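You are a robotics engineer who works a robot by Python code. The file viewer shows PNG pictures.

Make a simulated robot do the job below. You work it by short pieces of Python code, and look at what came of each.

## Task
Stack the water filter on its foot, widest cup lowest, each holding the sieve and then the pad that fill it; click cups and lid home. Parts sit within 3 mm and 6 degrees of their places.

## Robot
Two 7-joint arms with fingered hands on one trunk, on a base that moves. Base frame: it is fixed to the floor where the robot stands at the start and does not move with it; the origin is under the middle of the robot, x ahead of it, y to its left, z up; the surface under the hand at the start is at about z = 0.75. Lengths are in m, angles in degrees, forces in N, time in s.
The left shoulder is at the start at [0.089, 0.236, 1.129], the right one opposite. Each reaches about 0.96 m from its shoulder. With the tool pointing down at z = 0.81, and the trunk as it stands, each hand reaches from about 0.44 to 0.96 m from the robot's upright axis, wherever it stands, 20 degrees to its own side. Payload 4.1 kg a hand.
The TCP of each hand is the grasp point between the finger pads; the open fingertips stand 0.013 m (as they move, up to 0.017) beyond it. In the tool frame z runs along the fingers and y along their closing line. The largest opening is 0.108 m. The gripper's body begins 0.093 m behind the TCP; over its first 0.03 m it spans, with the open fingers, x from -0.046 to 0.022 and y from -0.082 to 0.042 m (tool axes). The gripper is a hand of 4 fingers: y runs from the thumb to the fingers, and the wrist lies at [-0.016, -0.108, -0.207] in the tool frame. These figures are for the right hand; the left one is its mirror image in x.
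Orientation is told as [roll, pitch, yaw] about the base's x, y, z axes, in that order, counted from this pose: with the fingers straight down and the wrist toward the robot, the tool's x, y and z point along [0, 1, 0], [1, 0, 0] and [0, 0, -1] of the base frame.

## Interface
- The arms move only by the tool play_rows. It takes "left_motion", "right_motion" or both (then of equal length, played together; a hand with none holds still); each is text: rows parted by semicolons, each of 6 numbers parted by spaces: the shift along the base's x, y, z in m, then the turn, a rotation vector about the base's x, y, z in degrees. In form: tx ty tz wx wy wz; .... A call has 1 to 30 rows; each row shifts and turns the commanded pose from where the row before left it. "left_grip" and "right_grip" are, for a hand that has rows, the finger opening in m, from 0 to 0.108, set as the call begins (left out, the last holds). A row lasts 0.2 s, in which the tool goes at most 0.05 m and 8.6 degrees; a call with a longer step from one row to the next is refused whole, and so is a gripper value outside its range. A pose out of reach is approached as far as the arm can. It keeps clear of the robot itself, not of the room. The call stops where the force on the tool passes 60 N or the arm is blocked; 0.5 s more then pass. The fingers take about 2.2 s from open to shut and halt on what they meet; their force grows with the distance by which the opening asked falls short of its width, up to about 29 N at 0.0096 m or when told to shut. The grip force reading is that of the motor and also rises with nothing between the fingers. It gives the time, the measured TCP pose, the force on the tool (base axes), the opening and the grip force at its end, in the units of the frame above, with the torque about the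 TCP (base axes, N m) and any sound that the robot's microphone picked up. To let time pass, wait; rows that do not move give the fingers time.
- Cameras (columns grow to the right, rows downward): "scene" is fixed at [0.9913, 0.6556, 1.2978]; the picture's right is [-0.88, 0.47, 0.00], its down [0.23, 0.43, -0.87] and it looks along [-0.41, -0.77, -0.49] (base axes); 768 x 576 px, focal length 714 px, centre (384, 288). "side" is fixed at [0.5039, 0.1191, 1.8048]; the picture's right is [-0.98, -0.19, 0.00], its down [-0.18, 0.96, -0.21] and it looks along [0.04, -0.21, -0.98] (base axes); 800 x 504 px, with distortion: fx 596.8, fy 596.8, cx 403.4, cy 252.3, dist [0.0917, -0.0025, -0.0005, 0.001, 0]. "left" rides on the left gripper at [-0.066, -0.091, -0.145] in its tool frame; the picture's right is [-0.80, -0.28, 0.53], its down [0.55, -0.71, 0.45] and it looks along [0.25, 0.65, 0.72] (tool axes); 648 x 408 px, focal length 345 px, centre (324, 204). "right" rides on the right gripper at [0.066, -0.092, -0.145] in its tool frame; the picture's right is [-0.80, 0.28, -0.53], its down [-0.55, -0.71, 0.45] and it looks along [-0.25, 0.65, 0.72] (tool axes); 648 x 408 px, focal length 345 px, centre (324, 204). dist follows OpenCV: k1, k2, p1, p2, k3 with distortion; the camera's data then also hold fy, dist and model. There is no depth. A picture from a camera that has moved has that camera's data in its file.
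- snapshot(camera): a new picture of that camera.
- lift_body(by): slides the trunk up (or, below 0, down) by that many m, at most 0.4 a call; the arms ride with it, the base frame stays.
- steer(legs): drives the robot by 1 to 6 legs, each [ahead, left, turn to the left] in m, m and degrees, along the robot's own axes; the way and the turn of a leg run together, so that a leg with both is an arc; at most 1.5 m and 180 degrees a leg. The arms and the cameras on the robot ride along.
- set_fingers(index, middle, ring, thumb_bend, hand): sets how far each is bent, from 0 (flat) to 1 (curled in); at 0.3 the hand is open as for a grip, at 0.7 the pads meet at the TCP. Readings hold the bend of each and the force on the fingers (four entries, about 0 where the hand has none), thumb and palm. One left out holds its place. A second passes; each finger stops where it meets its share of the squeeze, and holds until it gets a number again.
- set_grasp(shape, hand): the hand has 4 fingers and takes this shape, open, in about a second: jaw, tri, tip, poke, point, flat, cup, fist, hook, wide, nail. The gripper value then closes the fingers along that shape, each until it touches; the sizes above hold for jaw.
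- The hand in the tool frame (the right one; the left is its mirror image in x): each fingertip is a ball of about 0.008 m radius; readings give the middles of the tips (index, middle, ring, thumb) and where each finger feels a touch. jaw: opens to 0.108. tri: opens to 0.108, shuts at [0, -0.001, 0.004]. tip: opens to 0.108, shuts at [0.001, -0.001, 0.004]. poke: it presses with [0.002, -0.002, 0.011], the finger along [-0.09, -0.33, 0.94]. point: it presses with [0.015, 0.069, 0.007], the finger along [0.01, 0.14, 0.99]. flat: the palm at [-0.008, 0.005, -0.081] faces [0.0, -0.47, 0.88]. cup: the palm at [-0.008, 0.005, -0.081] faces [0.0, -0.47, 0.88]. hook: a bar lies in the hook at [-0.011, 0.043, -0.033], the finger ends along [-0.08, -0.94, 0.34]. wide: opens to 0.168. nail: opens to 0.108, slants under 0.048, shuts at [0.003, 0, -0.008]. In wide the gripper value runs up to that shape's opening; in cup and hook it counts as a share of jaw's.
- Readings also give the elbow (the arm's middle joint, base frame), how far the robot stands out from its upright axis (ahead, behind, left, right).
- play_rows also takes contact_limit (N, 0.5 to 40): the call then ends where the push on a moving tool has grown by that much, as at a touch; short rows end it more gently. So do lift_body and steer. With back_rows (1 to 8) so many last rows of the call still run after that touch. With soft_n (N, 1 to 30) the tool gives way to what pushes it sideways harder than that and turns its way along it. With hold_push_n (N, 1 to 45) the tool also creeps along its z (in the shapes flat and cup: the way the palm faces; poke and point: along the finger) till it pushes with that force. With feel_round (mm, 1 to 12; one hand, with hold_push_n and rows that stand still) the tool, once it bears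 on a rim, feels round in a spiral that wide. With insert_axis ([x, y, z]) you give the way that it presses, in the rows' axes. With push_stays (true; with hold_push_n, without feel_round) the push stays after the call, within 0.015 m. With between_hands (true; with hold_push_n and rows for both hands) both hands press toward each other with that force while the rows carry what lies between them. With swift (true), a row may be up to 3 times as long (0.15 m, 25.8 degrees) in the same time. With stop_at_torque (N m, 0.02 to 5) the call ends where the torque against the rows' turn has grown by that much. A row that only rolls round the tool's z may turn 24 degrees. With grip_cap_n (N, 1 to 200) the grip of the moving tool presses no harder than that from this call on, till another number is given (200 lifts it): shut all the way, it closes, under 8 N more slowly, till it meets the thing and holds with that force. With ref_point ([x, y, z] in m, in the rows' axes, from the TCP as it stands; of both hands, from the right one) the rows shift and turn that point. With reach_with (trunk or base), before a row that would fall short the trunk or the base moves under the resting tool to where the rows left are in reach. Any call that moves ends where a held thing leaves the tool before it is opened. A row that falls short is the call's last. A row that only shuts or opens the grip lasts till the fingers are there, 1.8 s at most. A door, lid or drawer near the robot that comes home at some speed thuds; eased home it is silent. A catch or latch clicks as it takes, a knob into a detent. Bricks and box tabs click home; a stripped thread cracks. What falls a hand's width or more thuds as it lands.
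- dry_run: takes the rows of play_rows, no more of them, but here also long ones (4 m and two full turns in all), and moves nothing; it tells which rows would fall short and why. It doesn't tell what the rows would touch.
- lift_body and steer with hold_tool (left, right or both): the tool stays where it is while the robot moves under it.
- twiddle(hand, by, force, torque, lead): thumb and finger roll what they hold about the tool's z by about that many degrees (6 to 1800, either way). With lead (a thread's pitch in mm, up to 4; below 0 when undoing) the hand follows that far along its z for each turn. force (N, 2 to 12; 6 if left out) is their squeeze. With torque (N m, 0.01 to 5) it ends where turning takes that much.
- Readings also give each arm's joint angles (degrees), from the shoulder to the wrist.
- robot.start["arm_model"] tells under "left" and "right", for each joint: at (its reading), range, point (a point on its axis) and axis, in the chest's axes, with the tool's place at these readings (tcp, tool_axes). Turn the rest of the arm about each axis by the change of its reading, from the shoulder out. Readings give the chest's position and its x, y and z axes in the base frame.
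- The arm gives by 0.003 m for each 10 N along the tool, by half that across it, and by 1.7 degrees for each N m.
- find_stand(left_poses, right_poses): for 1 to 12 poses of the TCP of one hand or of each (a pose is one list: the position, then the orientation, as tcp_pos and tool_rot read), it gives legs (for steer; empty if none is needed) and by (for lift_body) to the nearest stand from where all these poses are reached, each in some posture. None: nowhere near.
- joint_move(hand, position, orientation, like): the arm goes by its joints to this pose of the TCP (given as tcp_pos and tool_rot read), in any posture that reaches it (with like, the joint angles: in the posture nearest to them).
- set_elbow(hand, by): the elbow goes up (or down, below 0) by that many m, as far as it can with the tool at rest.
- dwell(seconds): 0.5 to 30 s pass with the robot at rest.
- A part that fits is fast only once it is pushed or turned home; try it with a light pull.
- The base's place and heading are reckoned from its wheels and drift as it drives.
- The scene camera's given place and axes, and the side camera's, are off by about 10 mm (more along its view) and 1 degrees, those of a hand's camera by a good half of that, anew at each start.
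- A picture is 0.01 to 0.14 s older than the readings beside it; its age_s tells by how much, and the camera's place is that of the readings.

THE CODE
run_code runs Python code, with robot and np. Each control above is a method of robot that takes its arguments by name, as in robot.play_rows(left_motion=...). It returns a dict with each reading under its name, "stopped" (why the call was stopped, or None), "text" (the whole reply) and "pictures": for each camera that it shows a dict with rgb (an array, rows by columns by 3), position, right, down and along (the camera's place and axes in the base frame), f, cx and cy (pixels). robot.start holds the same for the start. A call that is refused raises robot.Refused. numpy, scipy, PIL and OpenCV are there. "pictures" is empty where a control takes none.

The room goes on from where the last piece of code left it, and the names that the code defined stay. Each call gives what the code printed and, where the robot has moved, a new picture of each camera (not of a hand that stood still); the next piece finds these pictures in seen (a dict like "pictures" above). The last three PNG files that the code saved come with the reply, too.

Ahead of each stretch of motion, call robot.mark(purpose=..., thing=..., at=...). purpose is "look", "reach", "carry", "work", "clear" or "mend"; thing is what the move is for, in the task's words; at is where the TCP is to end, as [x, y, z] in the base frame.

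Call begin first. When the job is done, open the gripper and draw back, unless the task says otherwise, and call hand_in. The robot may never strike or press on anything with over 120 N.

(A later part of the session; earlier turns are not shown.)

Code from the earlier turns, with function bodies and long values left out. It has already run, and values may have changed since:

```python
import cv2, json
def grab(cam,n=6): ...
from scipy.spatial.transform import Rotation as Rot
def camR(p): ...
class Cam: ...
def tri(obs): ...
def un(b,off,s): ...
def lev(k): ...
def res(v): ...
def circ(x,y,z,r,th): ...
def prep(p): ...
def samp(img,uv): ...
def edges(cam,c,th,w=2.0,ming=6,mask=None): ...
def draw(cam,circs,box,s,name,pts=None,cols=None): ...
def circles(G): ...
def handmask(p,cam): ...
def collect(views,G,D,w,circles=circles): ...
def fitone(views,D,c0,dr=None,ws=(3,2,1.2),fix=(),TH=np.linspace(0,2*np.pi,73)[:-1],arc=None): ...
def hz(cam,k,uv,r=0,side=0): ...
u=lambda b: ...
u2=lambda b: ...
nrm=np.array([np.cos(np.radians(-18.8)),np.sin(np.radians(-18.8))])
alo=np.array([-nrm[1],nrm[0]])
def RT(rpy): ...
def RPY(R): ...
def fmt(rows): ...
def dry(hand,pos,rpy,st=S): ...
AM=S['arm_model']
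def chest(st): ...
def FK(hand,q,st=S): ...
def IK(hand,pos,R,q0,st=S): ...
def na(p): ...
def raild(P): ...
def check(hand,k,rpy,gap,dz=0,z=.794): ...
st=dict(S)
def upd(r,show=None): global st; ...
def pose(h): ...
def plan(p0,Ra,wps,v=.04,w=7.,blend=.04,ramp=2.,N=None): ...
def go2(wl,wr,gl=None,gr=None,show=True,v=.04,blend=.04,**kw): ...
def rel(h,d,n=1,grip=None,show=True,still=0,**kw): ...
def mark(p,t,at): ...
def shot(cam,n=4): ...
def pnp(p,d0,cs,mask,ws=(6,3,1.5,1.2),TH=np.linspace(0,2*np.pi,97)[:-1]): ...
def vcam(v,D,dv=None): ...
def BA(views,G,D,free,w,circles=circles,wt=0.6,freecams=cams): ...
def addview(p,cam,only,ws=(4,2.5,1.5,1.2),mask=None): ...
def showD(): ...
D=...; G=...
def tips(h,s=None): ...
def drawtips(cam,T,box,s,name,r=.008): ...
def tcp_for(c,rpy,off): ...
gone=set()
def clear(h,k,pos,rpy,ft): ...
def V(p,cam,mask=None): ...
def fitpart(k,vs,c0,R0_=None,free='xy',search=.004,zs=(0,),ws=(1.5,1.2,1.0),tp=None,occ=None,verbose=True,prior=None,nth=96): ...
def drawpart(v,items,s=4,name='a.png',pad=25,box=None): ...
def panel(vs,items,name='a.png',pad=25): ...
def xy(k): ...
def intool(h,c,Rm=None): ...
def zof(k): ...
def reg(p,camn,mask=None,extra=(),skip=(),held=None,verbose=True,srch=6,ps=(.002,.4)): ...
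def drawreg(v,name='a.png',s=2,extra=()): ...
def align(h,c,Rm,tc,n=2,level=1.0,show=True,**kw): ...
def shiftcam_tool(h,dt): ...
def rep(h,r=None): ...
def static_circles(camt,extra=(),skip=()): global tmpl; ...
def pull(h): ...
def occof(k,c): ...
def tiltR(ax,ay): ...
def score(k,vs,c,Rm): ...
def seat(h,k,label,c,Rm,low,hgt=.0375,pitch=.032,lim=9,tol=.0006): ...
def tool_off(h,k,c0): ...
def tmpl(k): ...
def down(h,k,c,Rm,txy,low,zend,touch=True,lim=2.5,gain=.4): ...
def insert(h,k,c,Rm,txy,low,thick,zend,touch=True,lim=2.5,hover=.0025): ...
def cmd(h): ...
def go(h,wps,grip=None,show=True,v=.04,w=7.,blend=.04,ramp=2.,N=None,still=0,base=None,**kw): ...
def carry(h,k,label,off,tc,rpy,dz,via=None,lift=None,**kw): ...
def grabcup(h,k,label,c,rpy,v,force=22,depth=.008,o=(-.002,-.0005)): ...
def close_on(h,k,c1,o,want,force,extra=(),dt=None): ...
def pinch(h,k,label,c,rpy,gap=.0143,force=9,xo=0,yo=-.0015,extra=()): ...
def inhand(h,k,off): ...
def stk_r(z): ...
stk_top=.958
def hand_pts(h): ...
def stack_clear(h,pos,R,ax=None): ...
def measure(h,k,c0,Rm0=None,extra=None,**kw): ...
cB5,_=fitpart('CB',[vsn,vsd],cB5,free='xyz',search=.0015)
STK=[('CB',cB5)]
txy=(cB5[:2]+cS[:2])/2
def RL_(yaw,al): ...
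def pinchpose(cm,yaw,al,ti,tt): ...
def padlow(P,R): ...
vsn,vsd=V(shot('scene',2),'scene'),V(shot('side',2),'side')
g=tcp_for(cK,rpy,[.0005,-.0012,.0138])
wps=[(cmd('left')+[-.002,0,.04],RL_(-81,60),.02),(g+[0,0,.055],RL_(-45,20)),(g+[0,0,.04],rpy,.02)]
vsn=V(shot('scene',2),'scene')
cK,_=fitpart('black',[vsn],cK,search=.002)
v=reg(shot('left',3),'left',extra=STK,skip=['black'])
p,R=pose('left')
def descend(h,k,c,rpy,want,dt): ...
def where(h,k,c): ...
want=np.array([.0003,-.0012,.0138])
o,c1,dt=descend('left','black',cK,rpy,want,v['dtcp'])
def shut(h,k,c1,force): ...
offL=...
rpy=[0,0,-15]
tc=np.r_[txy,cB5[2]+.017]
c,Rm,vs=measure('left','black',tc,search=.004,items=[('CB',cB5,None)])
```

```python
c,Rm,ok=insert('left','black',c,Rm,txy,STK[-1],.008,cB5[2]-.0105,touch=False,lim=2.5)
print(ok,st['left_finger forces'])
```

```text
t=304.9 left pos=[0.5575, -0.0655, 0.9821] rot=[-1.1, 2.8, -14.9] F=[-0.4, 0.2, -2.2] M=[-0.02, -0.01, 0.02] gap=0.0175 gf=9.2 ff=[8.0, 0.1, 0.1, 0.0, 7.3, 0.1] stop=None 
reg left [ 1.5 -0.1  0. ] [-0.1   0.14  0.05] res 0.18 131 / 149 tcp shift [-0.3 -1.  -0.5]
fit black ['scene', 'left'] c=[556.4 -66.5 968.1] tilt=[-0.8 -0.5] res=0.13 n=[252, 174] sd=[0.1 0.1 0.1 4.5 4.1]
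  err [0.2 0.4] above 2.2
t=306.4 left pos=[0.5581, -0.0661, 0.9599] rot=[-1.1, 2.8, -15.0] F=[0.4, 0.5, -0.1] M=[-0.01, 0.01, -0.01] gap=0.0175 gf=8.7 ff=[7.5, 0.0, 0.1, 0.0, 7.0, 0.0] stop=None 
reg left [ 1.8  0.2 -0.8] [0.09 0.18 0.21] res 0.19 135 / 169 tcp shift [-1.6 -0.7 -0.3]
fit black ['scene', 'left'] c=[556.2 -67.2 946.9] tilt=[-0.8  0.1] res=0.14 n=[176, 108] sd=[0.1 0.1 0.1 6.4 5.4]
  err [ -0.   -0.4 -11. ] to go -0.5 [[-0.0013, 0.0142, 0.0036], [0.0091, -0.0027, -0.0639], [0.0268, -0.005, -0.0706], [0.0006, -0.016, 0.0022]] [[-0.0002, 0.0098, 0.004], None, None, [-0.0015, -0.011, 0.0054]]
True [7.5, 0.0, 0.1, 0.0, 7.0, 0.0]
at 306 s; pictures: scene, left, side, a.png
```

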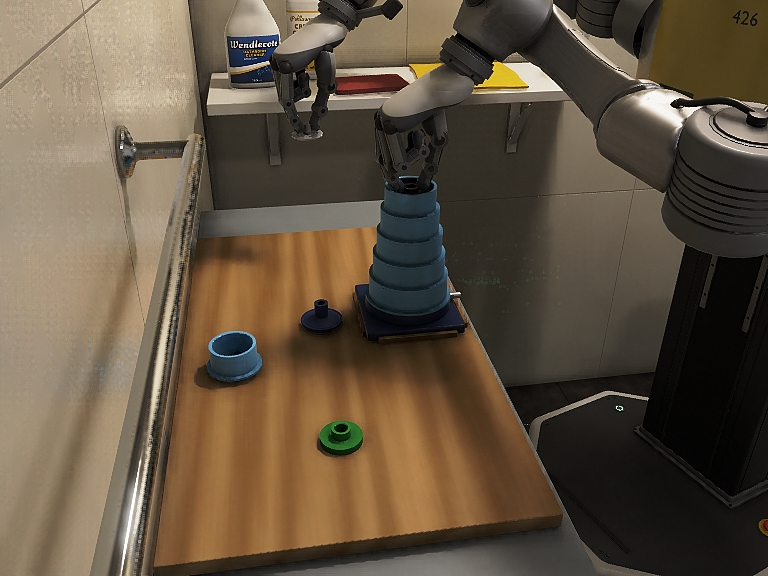

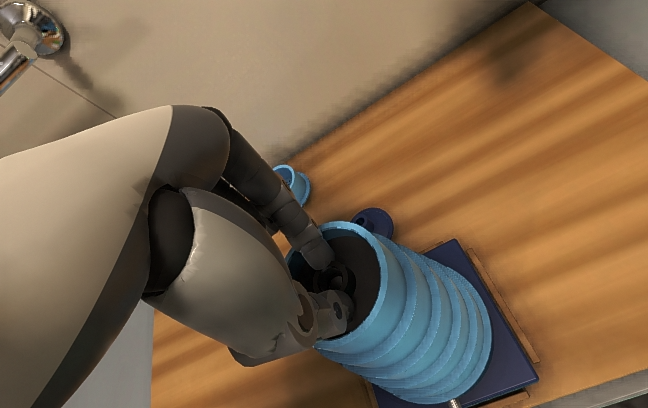

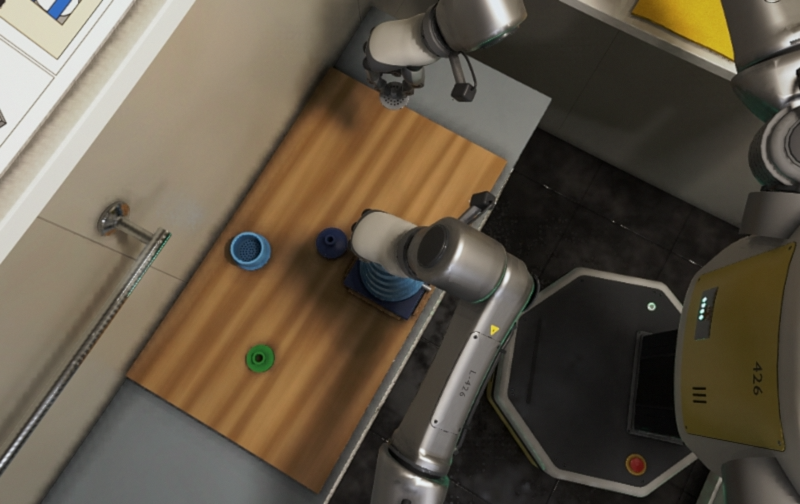

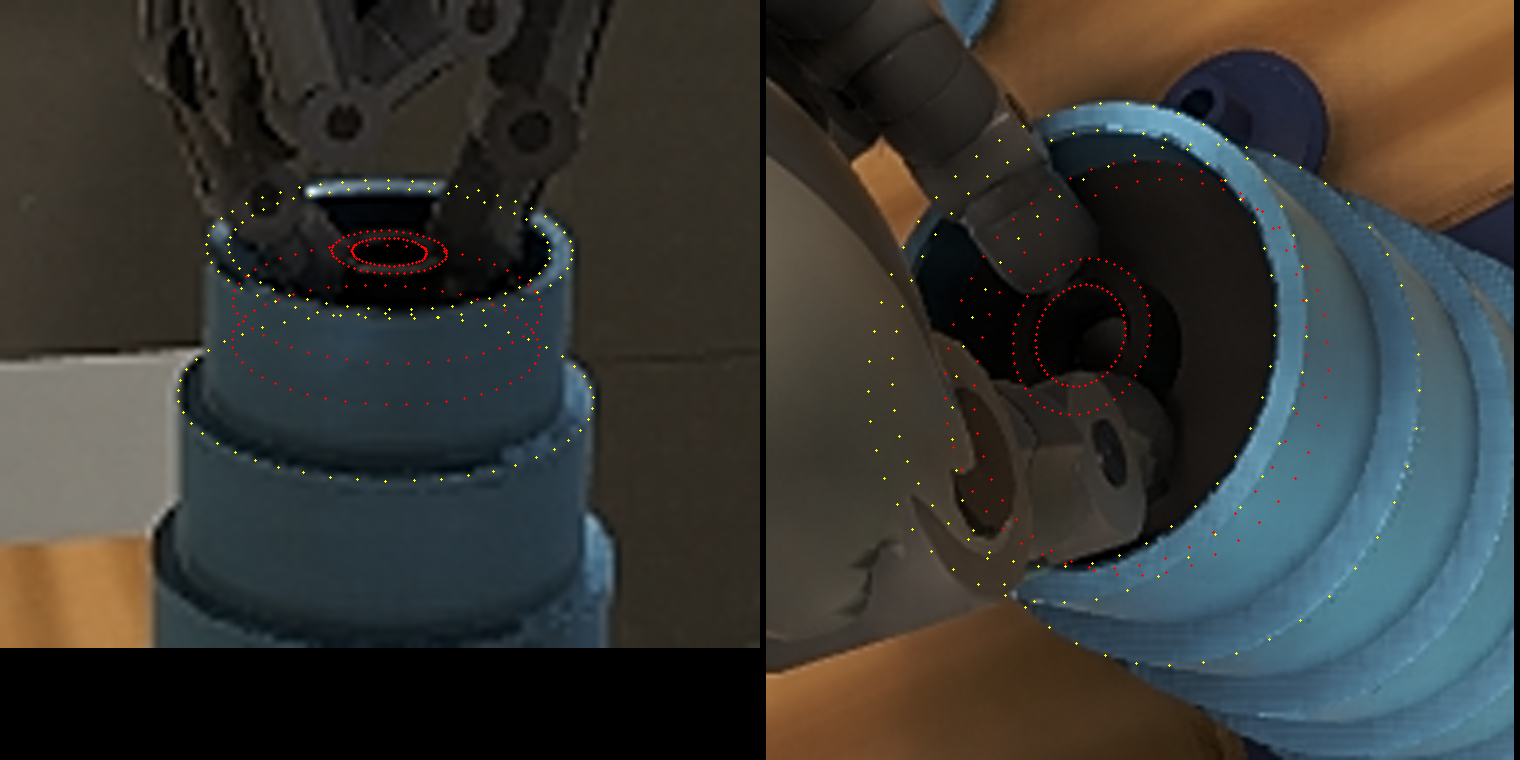

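```python
p,R=pose('left')
mark('clear','black pad',p+[0,0,.04])
rel('left',[0,0,0],n=1,still=1,grip=.0225)
print(st['left_fingertips'],st['left_finger forces'],st.get('left_touch'))
c2,Rm2,vs=measure('left','black',cB5-[0,0,.0165],search=.001,zs=(-.002,-.001,0,.001,.002,.003,.004,.005),occ=occof('CB',cB5),items=[('CB',cB5,None)])
print((c2-cB5)*1e3)
```

```text
t=307.7 left pos=[0.5582, -0.066, 0.9604] rot=[-1.1, 2.8, -15.0] F=[-0.7, 0.2, 0.6] M=[0.0, 0.02, -0.02] gap=0.022 gf=0.1 ff=[0.1, 0.1, 0.1, 0.0, 0.0, 0.0] stop=None {'left_mean force': [0.11, -0.19, 0.09]}
[[-0.0002, 0.0182, 0.0043], [0.009, -0.0047, -0.0554], [0.0266, -0.0059, -0.0645], [0.0001, -0.0197, 0.0025]] [0.1, 0.1, 0.1, 0.0, 0.0, 0.0] [[-0.0002, 0.0098, 0.004], None, None, [-0.0015, -0.011, 0.0054]]
reg left [ 1.7  0.  -1.1] [0.14 0.16 0.17] res 0.20 144 / 174 tcp shift [-1.7 -0.7  0. ]
fit black ['scene', 'left'] c=[556.7 -66.8 940.8] tilt=[-0.1 -1. ] res=0.19 n=[186, 146] sd=[0.1 0.1 0.1 6.8 5.6]
[  0.1536941   -0.28307107 -17.08892852]
at 308 s; pictures: scene, left, side, a.png
```

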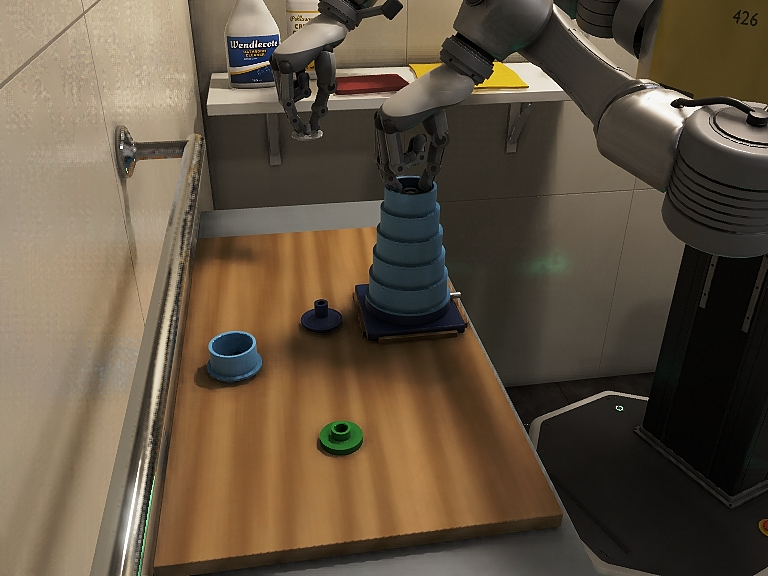

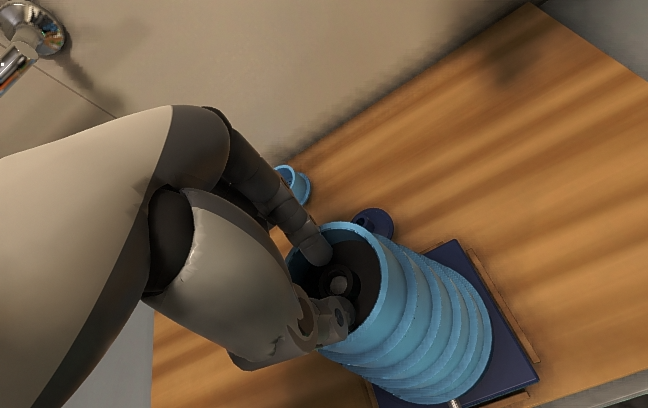

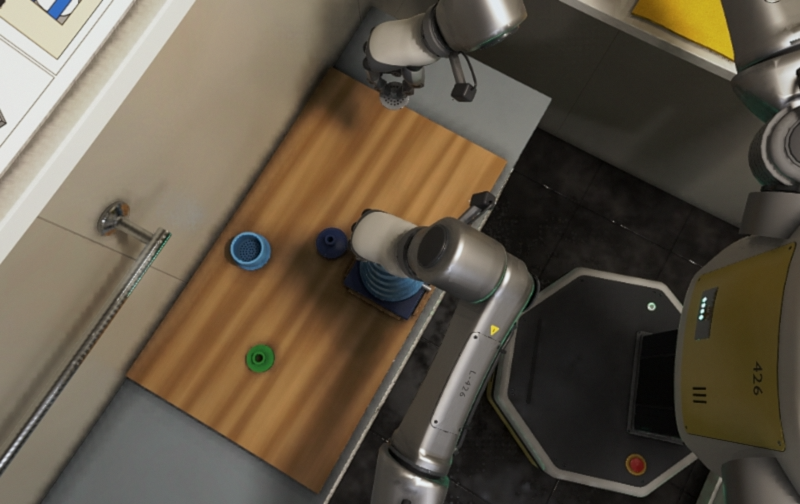

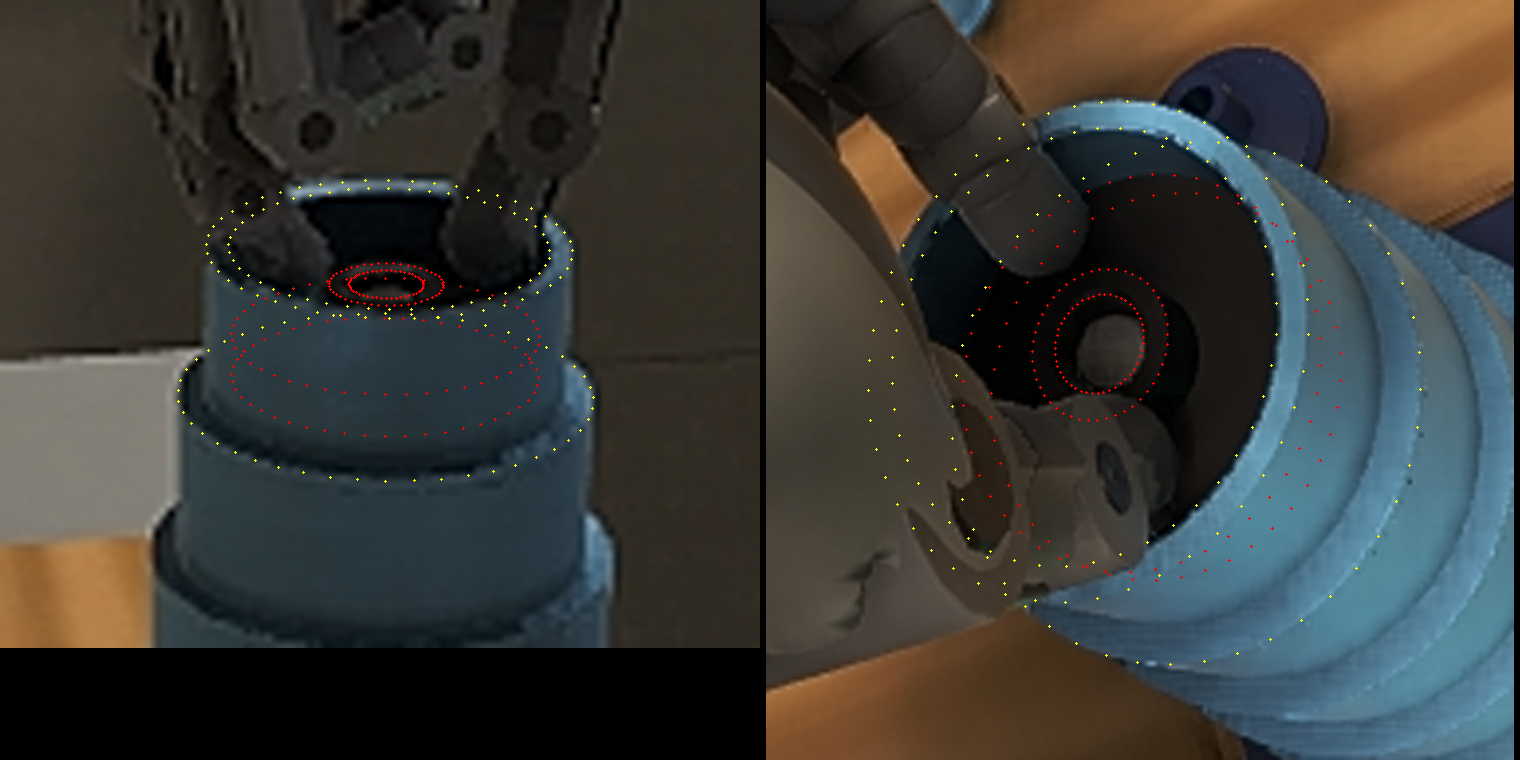

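```python
gone.add('black')
go('left',[(cmd('left')+[0,0,.035],None,.02)])
vsn,vsd=V(shot('scene',2),'scene'),V(shot('side',2),'side')
cD,_=fitpart('CD',[vsn,vsd],np.r_[xy('CD'),G['zc']],search=.004)
S=st
def arm_clear(h,pos,R,q0):
    q,e=IK(h,pos,R,q0,st); _,_,pts=FK(h,q,st)
    ax=(pts[6]-pts[5])/np.linalg.norm(pts[6]-pts[5])
    W=np.array([pts[5]+(pts[3]-pts[5])*t for t in np.linspace(0,1,11)]+[pts[5]+ax*t for t in(-.03,.04,.08)]); zs=np.linspace(.775,stk_top,60); a=STK[-1][1]
    d=[np.hypot(np.maximum(np.linalg.norm(w[:2]-a[:2])-stk_r(zs),0),w[2]-zs).min()-.055 for w in W]
    return q,e,min(d),raild(W).min()-.055,(.851-na(W)[:,0].max()-.055)
for yaw in(0,10,20,28,35):
    rpy=[0,0,yaw]; g=tcp_for(cD,rpy,[.002,-.0005,-.008]); R=RT(rpy)
    check('left','CD',rpy,.072,z=.799)
    q,e,ds,dr,dw=arm_clear('left',g,R,st['left_joint angles'])
    print('    ',np.round(q),round(e,1),'arm-stack',round(ds*1e3),'rail',round(dr*1e3),'wall',round(dw*1e3),'hand-stack',np.round(stack_clear('left',g,R).min()*1e3))
```

```text
t=309.0 left pos=[0.5571, -0.0671, 0.9958] rot=[-1.1, 2.8, -14.9] F=[0.6, 0.1, -0.5] M=[0.03, -0.01, -0.01] gap=0.0236 gf=0.1 ff=[0.0, 0.1, 0.0, 0.0, 0.1, 0.0] stop=None 
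fit CD ['scene', 'side'] c=[809.6 -51.  807.1] tilt=[0. 0.] res=0.12 n=[245, 250] sd=[0.1 0.1]
left CD [0, 0, 0] ik 0.0 [ 76.  13. -77.  59.  44. -63.  71.] wall: tips 16 knuckle 7 wrist 80 rail 84 nb 16 tip z [795. 795. 799. 797.]
     [ 76.  13. -77.  58.  44. -63.  71.] 0.0 arm-stack 51 rail 79 wall 74 hand-stack 75.0
left CD [0, 0, 10] ik 0.0 [ 77.  11. -78.  55.  43. -68.  80.] wall: tips 17 knuckle 8 wrist 79 rail 89 nb 9 tip z [795. 795. 799. 797.]
     [ 77.  11. -78.  55.  43. -68.  80.] 0.0 arm-stack 41 rail 84 wall 72 hand-stack 72.0
left CD [0, 0, 20] ik 0.0 [ 78.   7. -79.  50.  44. -73.  88.] wall: tips 20 knuckle 11 wrist 75 rail 92 nb 3 tip z [795. 795. 799. 797.]
     [ 79.   7. -79.  50.  44. -73.  88.] 0.0 arm-stack 31 rail 87 wall 69 hand-stack 74.0
left CD [0, 0, 28] ik 0.0 [ 80.   4. -81.  44.  46. -76.  93.] wall: tips 23 knuckle 14 wrist 71 rail 95 nb -1 tip z [795. 795. 799. 797.]
     [ 80.   4. -81.  44.  47. -75.  93.] 0.0 arm-stack 26 rail 90 wall 64 hand-stack 79.0
left CD [0, 0, 35] ik 0.1 [ 82.  -0. -83.  37.  50. -77.  97.] wall: tips 27 knuckle 18 wrist 67 rail 97 nb -2 tip z [795. 795. 799. 797.]
     [ 82.  -0. -83.  36.  50. -76.  96.] 0.1 arm-stack 20 rail 92 wall 60 hand-stack 86.0
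at 309 s; pictures: scene, left, side
```

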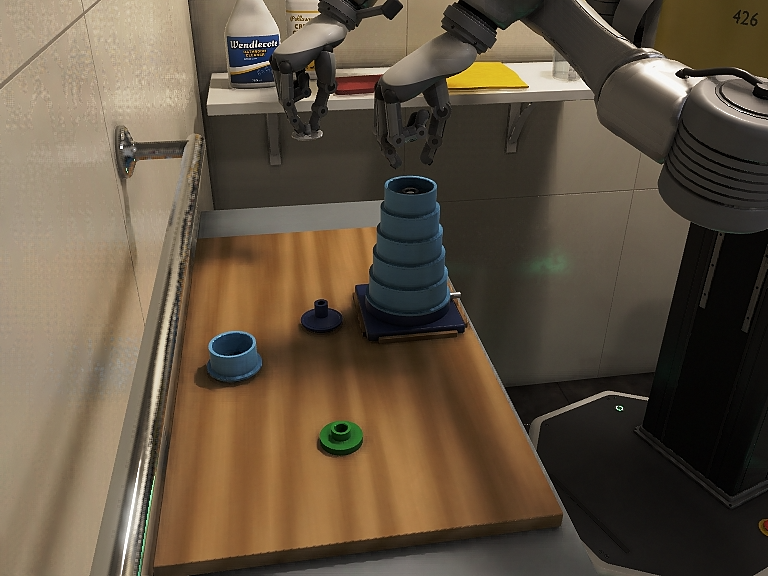

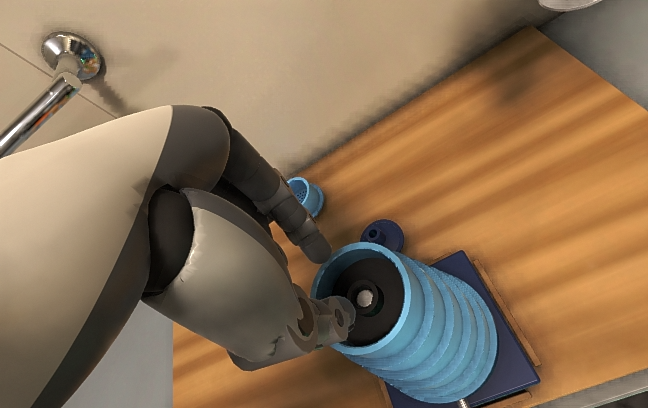

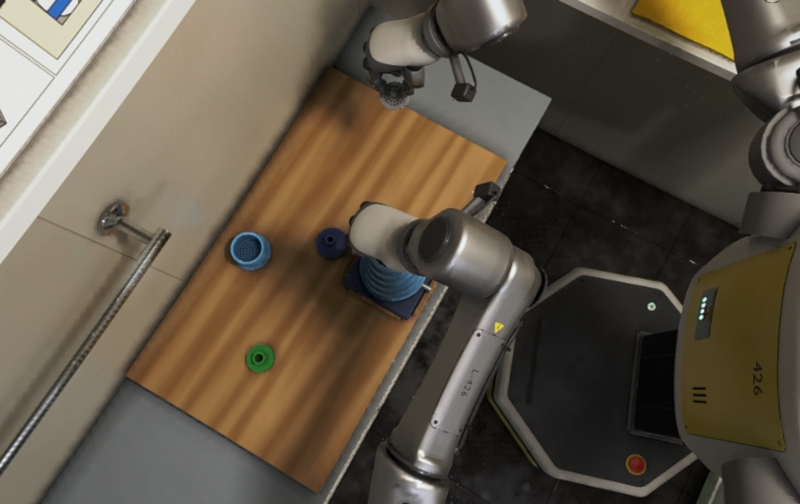

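```python
def FKa(hand,q,st_):
    m=AM[hand]; T=np.eye(4); pts=[]; axs=[]
    for i in range(7):
        a=np.array(m['axis'][i]); a/=np.linalg.norm(a); p=np.array(m['point'][i])
        pts.append(T[:3,:3]@p+T[:3,3]); axs.append(T[:3,:3]@a)
        Ri=Rot.from_rotvec(a*np.radians(q[i]-m['at'][i])).as_matrix(); Ti=np.eye(4); Ti[:3,:3]=Ri; Ti[:3,3]=p-Ri@p; T=T@Ti
    c,A=chest(st_); return c+np.array(pts)@A.T,np.array(axs)@A.T
pts,axs=FKa('left',st['left_joint angles'],st); print(np.round(pts,3),np.round(axs,2),st['left_elbow'],st['left_joint angles'])
ims=[]
for v_ in(vsn,vsd):
    cam=vcam(v_,D); im=np.ascontiguousarray(cam.p['rgb']).copy()
    def ln(a,b,col):
        u=cam.proj(np.array([a,b])).astype(int); cv2.line(im,tuple(map(int,u[0])),tuple(map(int,u[1])),col,1)
    ln(pts[3],pts[4],(255,0,0)); ln(pts[4],pts[5],(255,0,0)); ln(pts[5],pts[6],(255,255,0))
    ln(pts[5],pts[5]+axs[5]*.08,(0,255,0)); ln(pts[5],pts[5]-axs[5]*.08,(0,128,255)); ln(pts[3],pts[3]+axs[3]*.08,(0,255,0))
    ims.append(cv2.resize(im,(int(im.shape[1]*576/im.shape[0]),576)))
from PIL import Image
Image.fromarray(np.hstack(ims)).save('a.png')
for yaw in(5,15):
    rpy=[0,0,yaw]; g=tcp_for(cD,rpy,[.002,-.0005,-.008]); q,e=IK('left',g,RT(rpy),st['left_joint angles'],st); p_,a_=FKa('left',q,st); print(yaw,np.round(p_[3:],3),np.round(a_[5],2))
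```

```text
[[ 0.07   0.163  1.119]
 [ 0.091  0.232  1.136]
 [ 0.201  0.262  1.125]
 [ 0.467  0.304  1.105]
 [ 0.469  0.196  1.127]
 [ 0.463 -0.022  1.21 ]
 [ 0.493 -0.031  1.165]] [[-0.   -0.95 -0.3 ]
 [ 0.18 -0.29  0.94]
 [-0.96 -0.27  0.1 ]
 [-0.04 -0.2  -0.98]
 [ 0.27  0.94 -0.2 ]
 [-0.82  0.11 -0.56]
 [-0.54  0.16  0.83]] [0.4668, 0.3067, 1.1058] [79.9, 30.3, -60.3, 121.8, 55.9, -99.4, 84.6]
5 [[ 0.46   0.195  1.037]
 [ 0.539  0.123  1.011]
 [ 0.701 -0.046  1.006]
 [ 0.734 -0.043  0.962]] [-0.75 -0.31 -0.58]
15 [[ 0.458  0.173  1.04 ]
 [ 0.539  0.102  1.014]
 [ 0.702 -0.065  1.006]
 [ 0.734 -0.057  0.962]] [-0.74 -0.31 -0.6 ]
at 309 s; pictures: a.png
```

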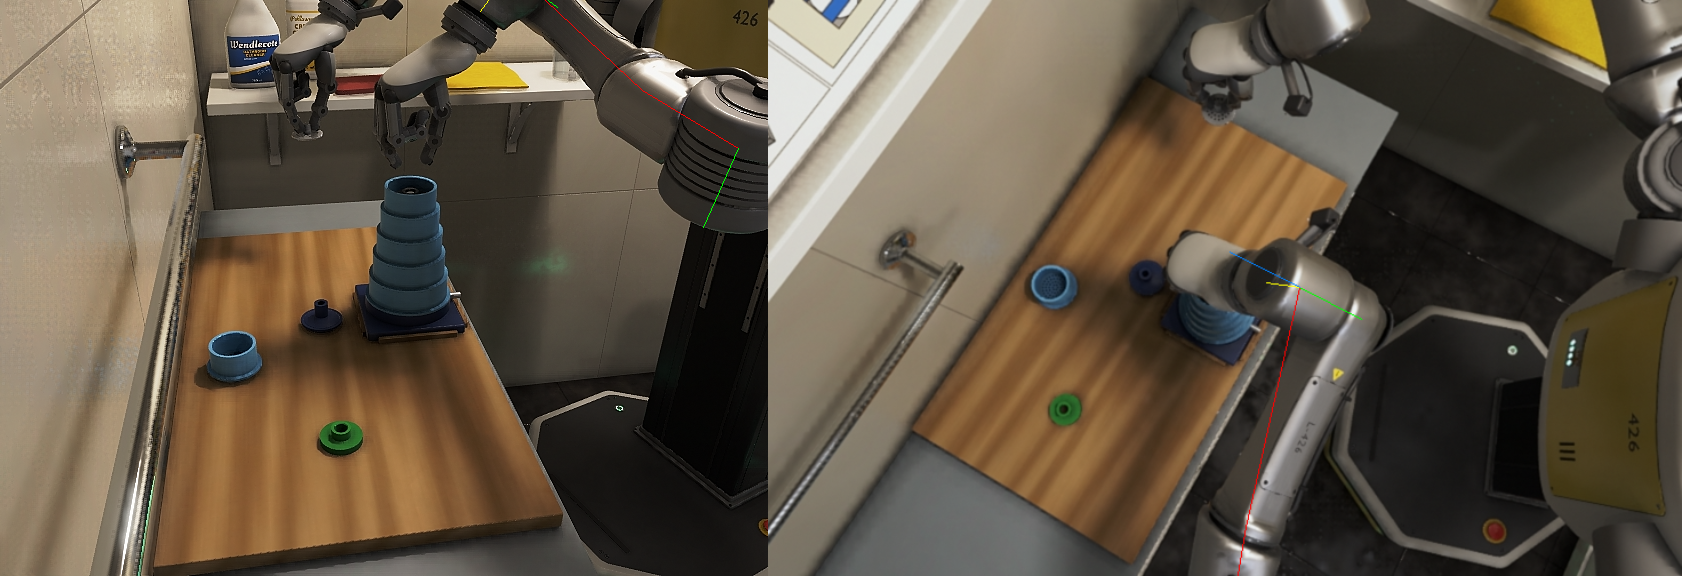

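```python
def arm_spheres(h,q):
    p,a=FKa(h,q,st); W=p[5]; a6=a[5]*(1 if h=='left' else SGN6)
    S_=[(W-a6*.02,.05),(W+a6*.02,.05),(W+a6*.06,.047),(p[6],.045)]
    for t,o in[(.15,.06),(.3,.055),(.45,.045),(.6,.035),(.8,.015),(1,0)]: S_.append((W+(p[4]-W)*t+a6*o,.042))
    S_+=[(p[3],.06),(p[3]+a[3]*.05*(1 if h=='left' else SGN6),.06)]
    return np.array([s[0] for s in S_]),np.array([s[1] for s in S_])
SGN6=-1
def clr(h,P,R,q,gap=.066,held=None):
    q,e=IK(h,P,R,q,st); W,r=arm_spheres(h,q); L,rh=hand_pts(h); sx=1 if h=='right' else -1; t=gap/2+.008
    Lf=np.array([[.009*sx,t,.004],[-.01*sx,t,.004],[.009*sx,t+.008,-.028],[-.01*sx,t+.008,-.028],[-.004*sx,-t,.003],[-.028*sx,.035,-.035]]); rf=np.array([.009,.009,.009,.009,.009,.011])
    if held is not None: Lf=np.r_[Lf,[held[0]]]; rf=np.r_[rf,held[1]]
    W=np.r_[W,P+L@R.T,P+Lf@R.T]; r=np.r_[r,rh,rf]; zs=np.linspace(.775,stk_top,60); a=STK[-1][1]
    d=np.array([np.hypot(np.maximum(np.linalg.norm(w[:2]-a[:2])-stk_r(zs),0),w[2]-zs).min() for w in W])-r
    return q,e,d.min(),int(d.argmin()),(raild(W)-r).min(),(.851-na(W)[:,0]-r).min()
for yaw in(0,-19,-30,-40,-50):
    rpy=[0,0,yaw]; g=tcp_for(cD,rpy,[.002,.001,-.008])
    for dz in(0,.032):
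        q,e,ds,i,dr,dw=clr('left',g+[0,0,dz],RT(rpy),st['left_joint angles']); print(yaw,dz,np.round(q),'stack',round(ds*1e3),i,'rail',round(dr*1e3),'wall',round(dw*1e3))
```

```text
0 0 [ 76.  14. -77.  59.  44. -64.  71.] stack 10 4 rail 66 wall 10
0 0.032 [ 78.  15. -75.  62.  45. -67.  71.] stack 25 4 rail 55 wall 10
-19 0 [ 74.  17. -74.  61.  49. -54.  50.] stack 32 4 rail 57 wall 11
-19 0.032 [ 76.  18. -72.  64.  51. -57.  49.] stack 46 4 rail 44 wall 11
-30 0 [ 73.  18. -71.  61.  56. -51.  34.] stack 48 4 rail 54 wall 11
-30 0.032 [ 75.  19. -69.  63.  57. -54.  34.] stack 62 4 rail 40 wall 11
-40 0 [ 73.  17. -67.  58.  64. -50.  17.] stack 64 4 rail 50 wall 11
-40 0.032 [ 75.  19. -65.  60.  64. -53.  17.] stack 79 4 rail 34 wall 11
-50 0 [ 72.  15. -61.  53.  71. -52.  -3.] stack 79 5 rail 46 wall 11
-50 0.032 [ 74.  17. -59.  56.  71. -55.  -1.] stack 88 13 rail 27 wall 11
at 309 s; pictures: none, as the robot has not moved
```

```python
rpy=[0,0,-32]; g=tcp_for(cD,rpy,[.002,.001,-.008])
def NA(n,a,z): return np.r_[nrm*n+alo*a,z]
wps=[(NA(.64,.175,.99),[0,0,-24]),(NA(.735,.21,.885),rpy),(g+np.r_[-nrm*.003,.032],rpy,.02)]
def walk(h,wps,gap=.066,held=None,**kw):
    rows=plan(cmd(h),pose(h)[1],wps,**kw); P,R=cmd(h).copy(),pose(h)[1]; q=st[h+'_joint angles']; m=[]
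    for r in rows:
        P=P+r[:3]; R=Rot.from_rotvec(np.radians(r[3:])).as_matrix()@R; q,e,ds,i,dr,dw=clr(h,P,R,q,gap,held); m.append([ds,dr,dw])
        print(np.round(na(P[None])[0],3),'ik %.1f'%e,'stack',round(ds*1e3),i,'rail',round(dr*1e3),'wall',round(dw*1e3))
    return np.min(m,axis=0)
m=walk('left',wps)
if m[0]>.015 and m[1]>.02 and m[2]>.008:
    mark('reach','sixth cup',g)
    upd(robot.set_grasp(shape='tri',hand='left'),'left')
    go('left',wps,grip=.067)
    print(st['left_joint angles'],st['left_fingertips'])
    v=reg(shot('left',3),'left',extra=STK,skip=['CD']); c1,_=fitpart('CD',[v],cD,search=.004)
    if 'dtcp' not in v: v['dtcp']=np.r_[(cD-c1)[:2],0]; c1=cD
    p,R=pose('left'); print(R.T@(c1-p-v['dtcp'])*1e3, v['dtcp'])
    print(clr('left',g,RT(rpy),st['left_joint angles']))
```

```text
[0.558 0.123 0.995] ik 0.0 stack 27 26 rail 190 wall 234
[0.582 0.138 0.993] ik 0.0 stack 25 26 rail 162 wall 210
[0.615 0.159 0.991] ik 0.0 stack 29 26 rail 124 wall 177
[0.647 0.177 0.978] ik 0.0 stack 51 26 rail 90 wall 145
[0.675 0.188 0.952] ik 0.0 stack 74 20 rail 69 wall 118
[0.7   0.197 0.924] ik 0.0 stack 89 12 rail 62 wall 92
[0.725 0.205 0.896] ik 0.0 stack 73 12 rail 64 wall 67
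[0.741 0.209 0.877] ik 0.0 stack 68 12 rail 65 wall 51
[0.754 0.21  0.862] ik 0.0 stack 69 12 rail 59 wall 38
[0.766 0.211 0.846] ik 0.0 stack 69 2 rail 49 wall 26
[0.775 0.211 0.835] ik 0.0 stack 65 4 rail 43 wall 17
[0.778 0.211 0.831] ik 0.0 stack 64 4 rail 42 wall 14
t=309.9 left pos=[0.557, -0.0672, 0.9956] rot=[-1.1, 2.9, -15.0] F=[0.5, -0.7, -0.8] M=[0.0, -0.01, -0.02] gap=0.1042 gf=0.1 ff=[0.0, 0.0, 0.0, 0.0, 0.1, 0.1] stop=None 
t=312.8 left pos=[0.8045, -0.0508, 0.8294] rot=[-0.2, -0.1, -31.9] F=[0.0, 0.5, -0.1] M=[-0.01, -0.01, -0.01] gap=0.0663 gf=0.1 ff=[0.0, 0.0, 0.1, 0.0, 0.0, 0.1] stop=None 
[73.6, 20.0, -66.8, 65.8, 55.9, -55.0, 32.3] [[-0.0093, 0.0416, 0.0038], [0.01, 0.0404, 0.004], [0.0273, -0.0072, -0.0596], [0.0042, -0.041, 0.0025]]
reg: too few
fit CD ['left'] c=[810.6 -49.5 807.1] tilt=[0. 0.] res=0.23 n=[180] sd=[0.1 0.1]
[ 4.38168716  4.43945903 22.33930984] [-0.00097844 -0.00148133  0.        ]
(array([ 72.2264033 ,  17.25130928, -68.081724  ,  60.55577211,
        55.72082113, -51.59942202,  30.08263535]), np.float64(0.0018100161529926028), np.float64(0.05061204857894735), 4, np.float64(0.05348385472111716), np.float64(0.010602481126513305))
at 313 s; pictures: scene, left, side
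```

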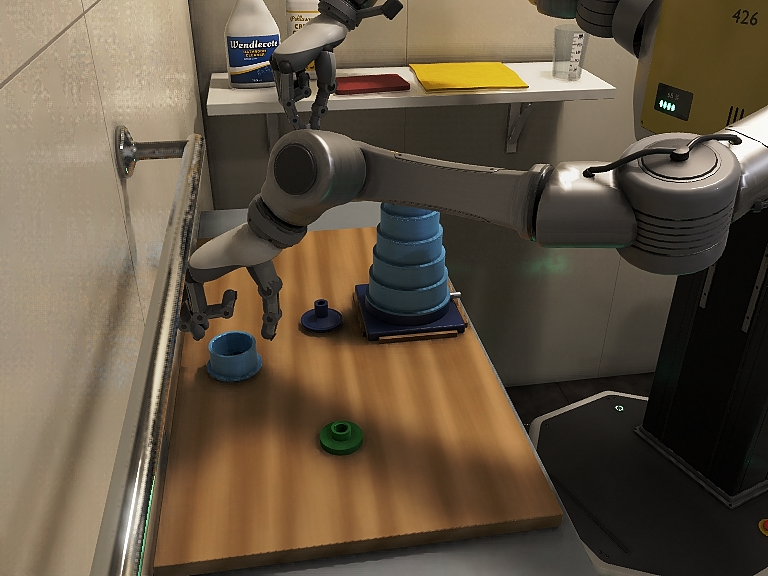

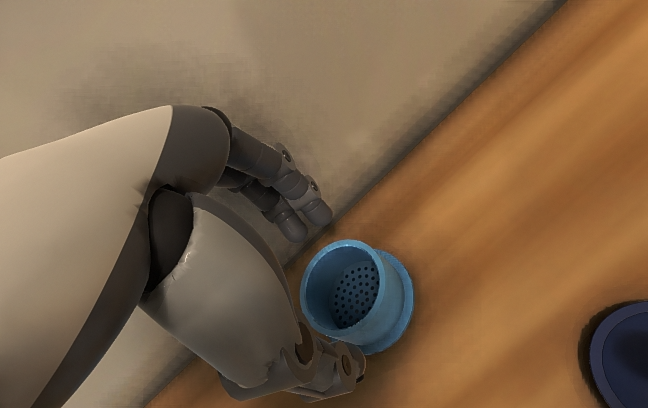

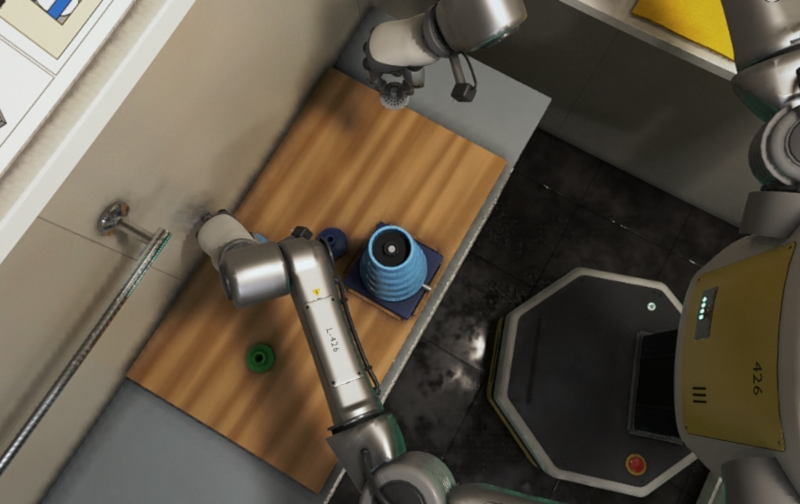

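```python
offL=grabcup('left','CD','sixth cup',cD,rpy,v,force=20,o=(-.002,.0005))
print(st['left_finger forces'])
```

```text
t=314.7 left pos=[0.8094, -0.051, 0.8] rot=[-0.2, -0.1, -31.9] F=[0.4, 0.2, -0.4] M=[-0.04, -0.02, 0.02] gap=0.0663 gf=0.0 ff=[0.1, 0.0, 0.1, 0.1, 0.0, 0.0] stop=None 
t=316.0 left pos=[0.8093, -0.0512, 0.7997] rot=[-0.2, -0.1, -31.9] F=[0.4, -0.2, 0.3] M=[0.01, -0.02, 0.01] gap=0.0475 gf=20.2 ff=[9.0, 9.3, 0.0, 0.0, 18.7, 0.0] stop=None {'left_mean force': [0.04, 0.04, 0.16]}
   [[-0.0102, 0.0321, 0.0039], [0.0088, 0.0321, 0.0039], [0.0273, -0.0062, -0.0648], [0.0038, -0.0323, 0.0028]] [[-0.0091, 0.0277, 0.0042], [0.0069, 0.0281, 0.0041], None, [0.0033, -0.0272, 0.0019]]
fit CD ['left'] c=[809.2 -51.2 807.1] tilt=[0. 0.] res=0.24 n=[116] sd=[0.1 0.1]
  held, in tool [-0.1 -0.1 -7.4]
[9.0, 9.3, 0.0, 0.0, 18.7, 0.0]
at 316 s; pictures: scene, left, side
```

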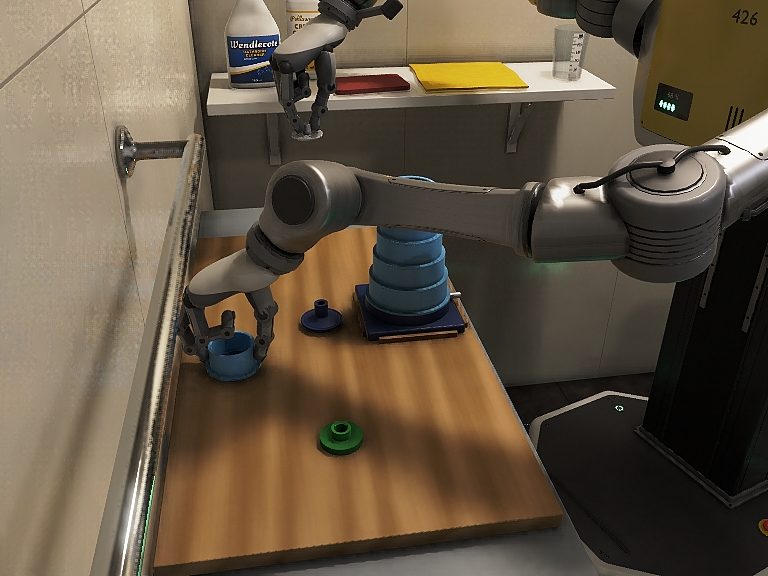

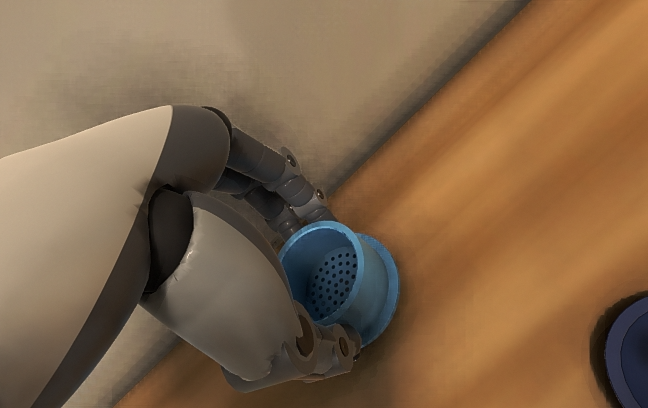

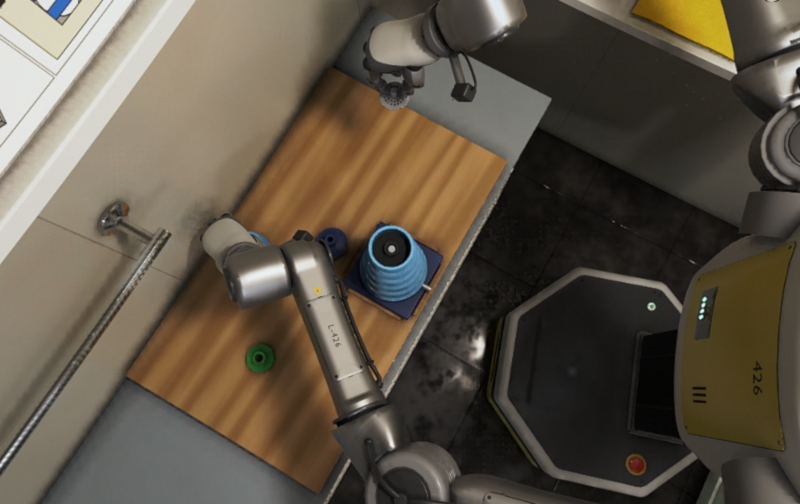

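```python
vsd=V(shot('side',2),'side')
cB5n,_=fitpart('CB',[vsd],cB5,search=.0015); print((cB5n-cB5)*1e3)
rpy=[0,0,-15]; tc=cB5+[0,0,.0465]
tgt=tcp_for(tc,rpy,offL)-np.array([-.0005,-.0008,0])
wps=[(cmd('left')+np.r_[-nrm*.012,.035],None,.025),(NA(.715,.205,.915),[0,0,-30]),(NA(.635,.17,1.022),[0,0,-22]),(tgt+[.006,.002,.017],rpy),(tgt,rpy,.012)]
m=walk('left',wps,gap=.056,held=([0,0,.015],.034),blend=.025)
if m[1]>.02 and m[2]>.008:
    mark('carry','sixth cup',tgt-[0,0,.014])
    go('left',wps,blend=.025)
    c,Rm,vs=measure('left','CD',tc,search=.004,items=[('CB',cB5,None)])
    print((c-cB5)*1e3)
```

```text
fit CB ['side'] c=[556.6 -66.7 957.9] tilt=[0. 0.] res=0.12 n=[243] sd=[0.1 0.1]
[ 0.08176035 -0.16056918  0.        ]
[0.78  0.211 0.805] ik 0.0 stack 53 4 rail 51 wall 13
[0.774 0.211 0.822] ik 0.0 stack 58 4 rail 49 wall 18
[0.762 0.21  0.847] ik 0.0 stack 67 2 rail 54 wall 31
[0.74  0.208 0.878] ik 0.0 stack 68 12 rail 66 wall 53
[0.719 0.205 0.909] ik 0.0 stack 82 12 rail 60 wall 74
[0.697 0.197 0.939] ik 0.0 stack 93 20 rail 54 wall 96
[0.675 0.188 0.968] ik 0.0 stack 76 28 rail 63 wall 118
[0.653 0.178 0.998] ik 0.0 stack 58 28 rail 83 wall 141
[0.626 0.165 1.019] ik 0.0 stack 41 28 rail 115 wall 168
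[0.594 0.145 1.018] ik 0.0 stack 16 28 rail 152 wall 201
[0.563 0.127 1.014] ik 0.0 stack 7 28 rail 187 wall 233
[0.552 0.12  1.008] ik 0.0 stack 1 28 rail 200 wall 244
[0.549 0.118 1.   ] ik 0.0 stack -7 28 rail 203 wall 246
[0.549 0.117 0.997] ik 0.0 stack -10 28 rail 204 wall 247
t=319.3 left pos=[0.5576, -0.065, 0.9973] rot=[0.4, -0.1, -15.2] F=[0.4, 0.6, -0.6] M=[0.02, -0.02, -0.01] gap=0.0459 gf=20.1 ff=[10.4, 9.9, 0.0, 0.0, 19.5, 0.1] stop=None 
reg left [ 2.2 -0.8 -1.3] [-0.03  0.18  0.16] res 0.20 92 / 110 tcp shift [-1.3 -1.9  0.4]
fit CD ['scene', 'left'] c=[ 556.5  -64.9 1006.1] tilt=[-0.3 -1.4] res=0.21 n=[248, 111] sd=[0.1 0.1 0.1 2.9 2.7]
[-0.07439067  1.58012921 48.19668483]
at 319 s; pictures: scene, left, side, a.png
```

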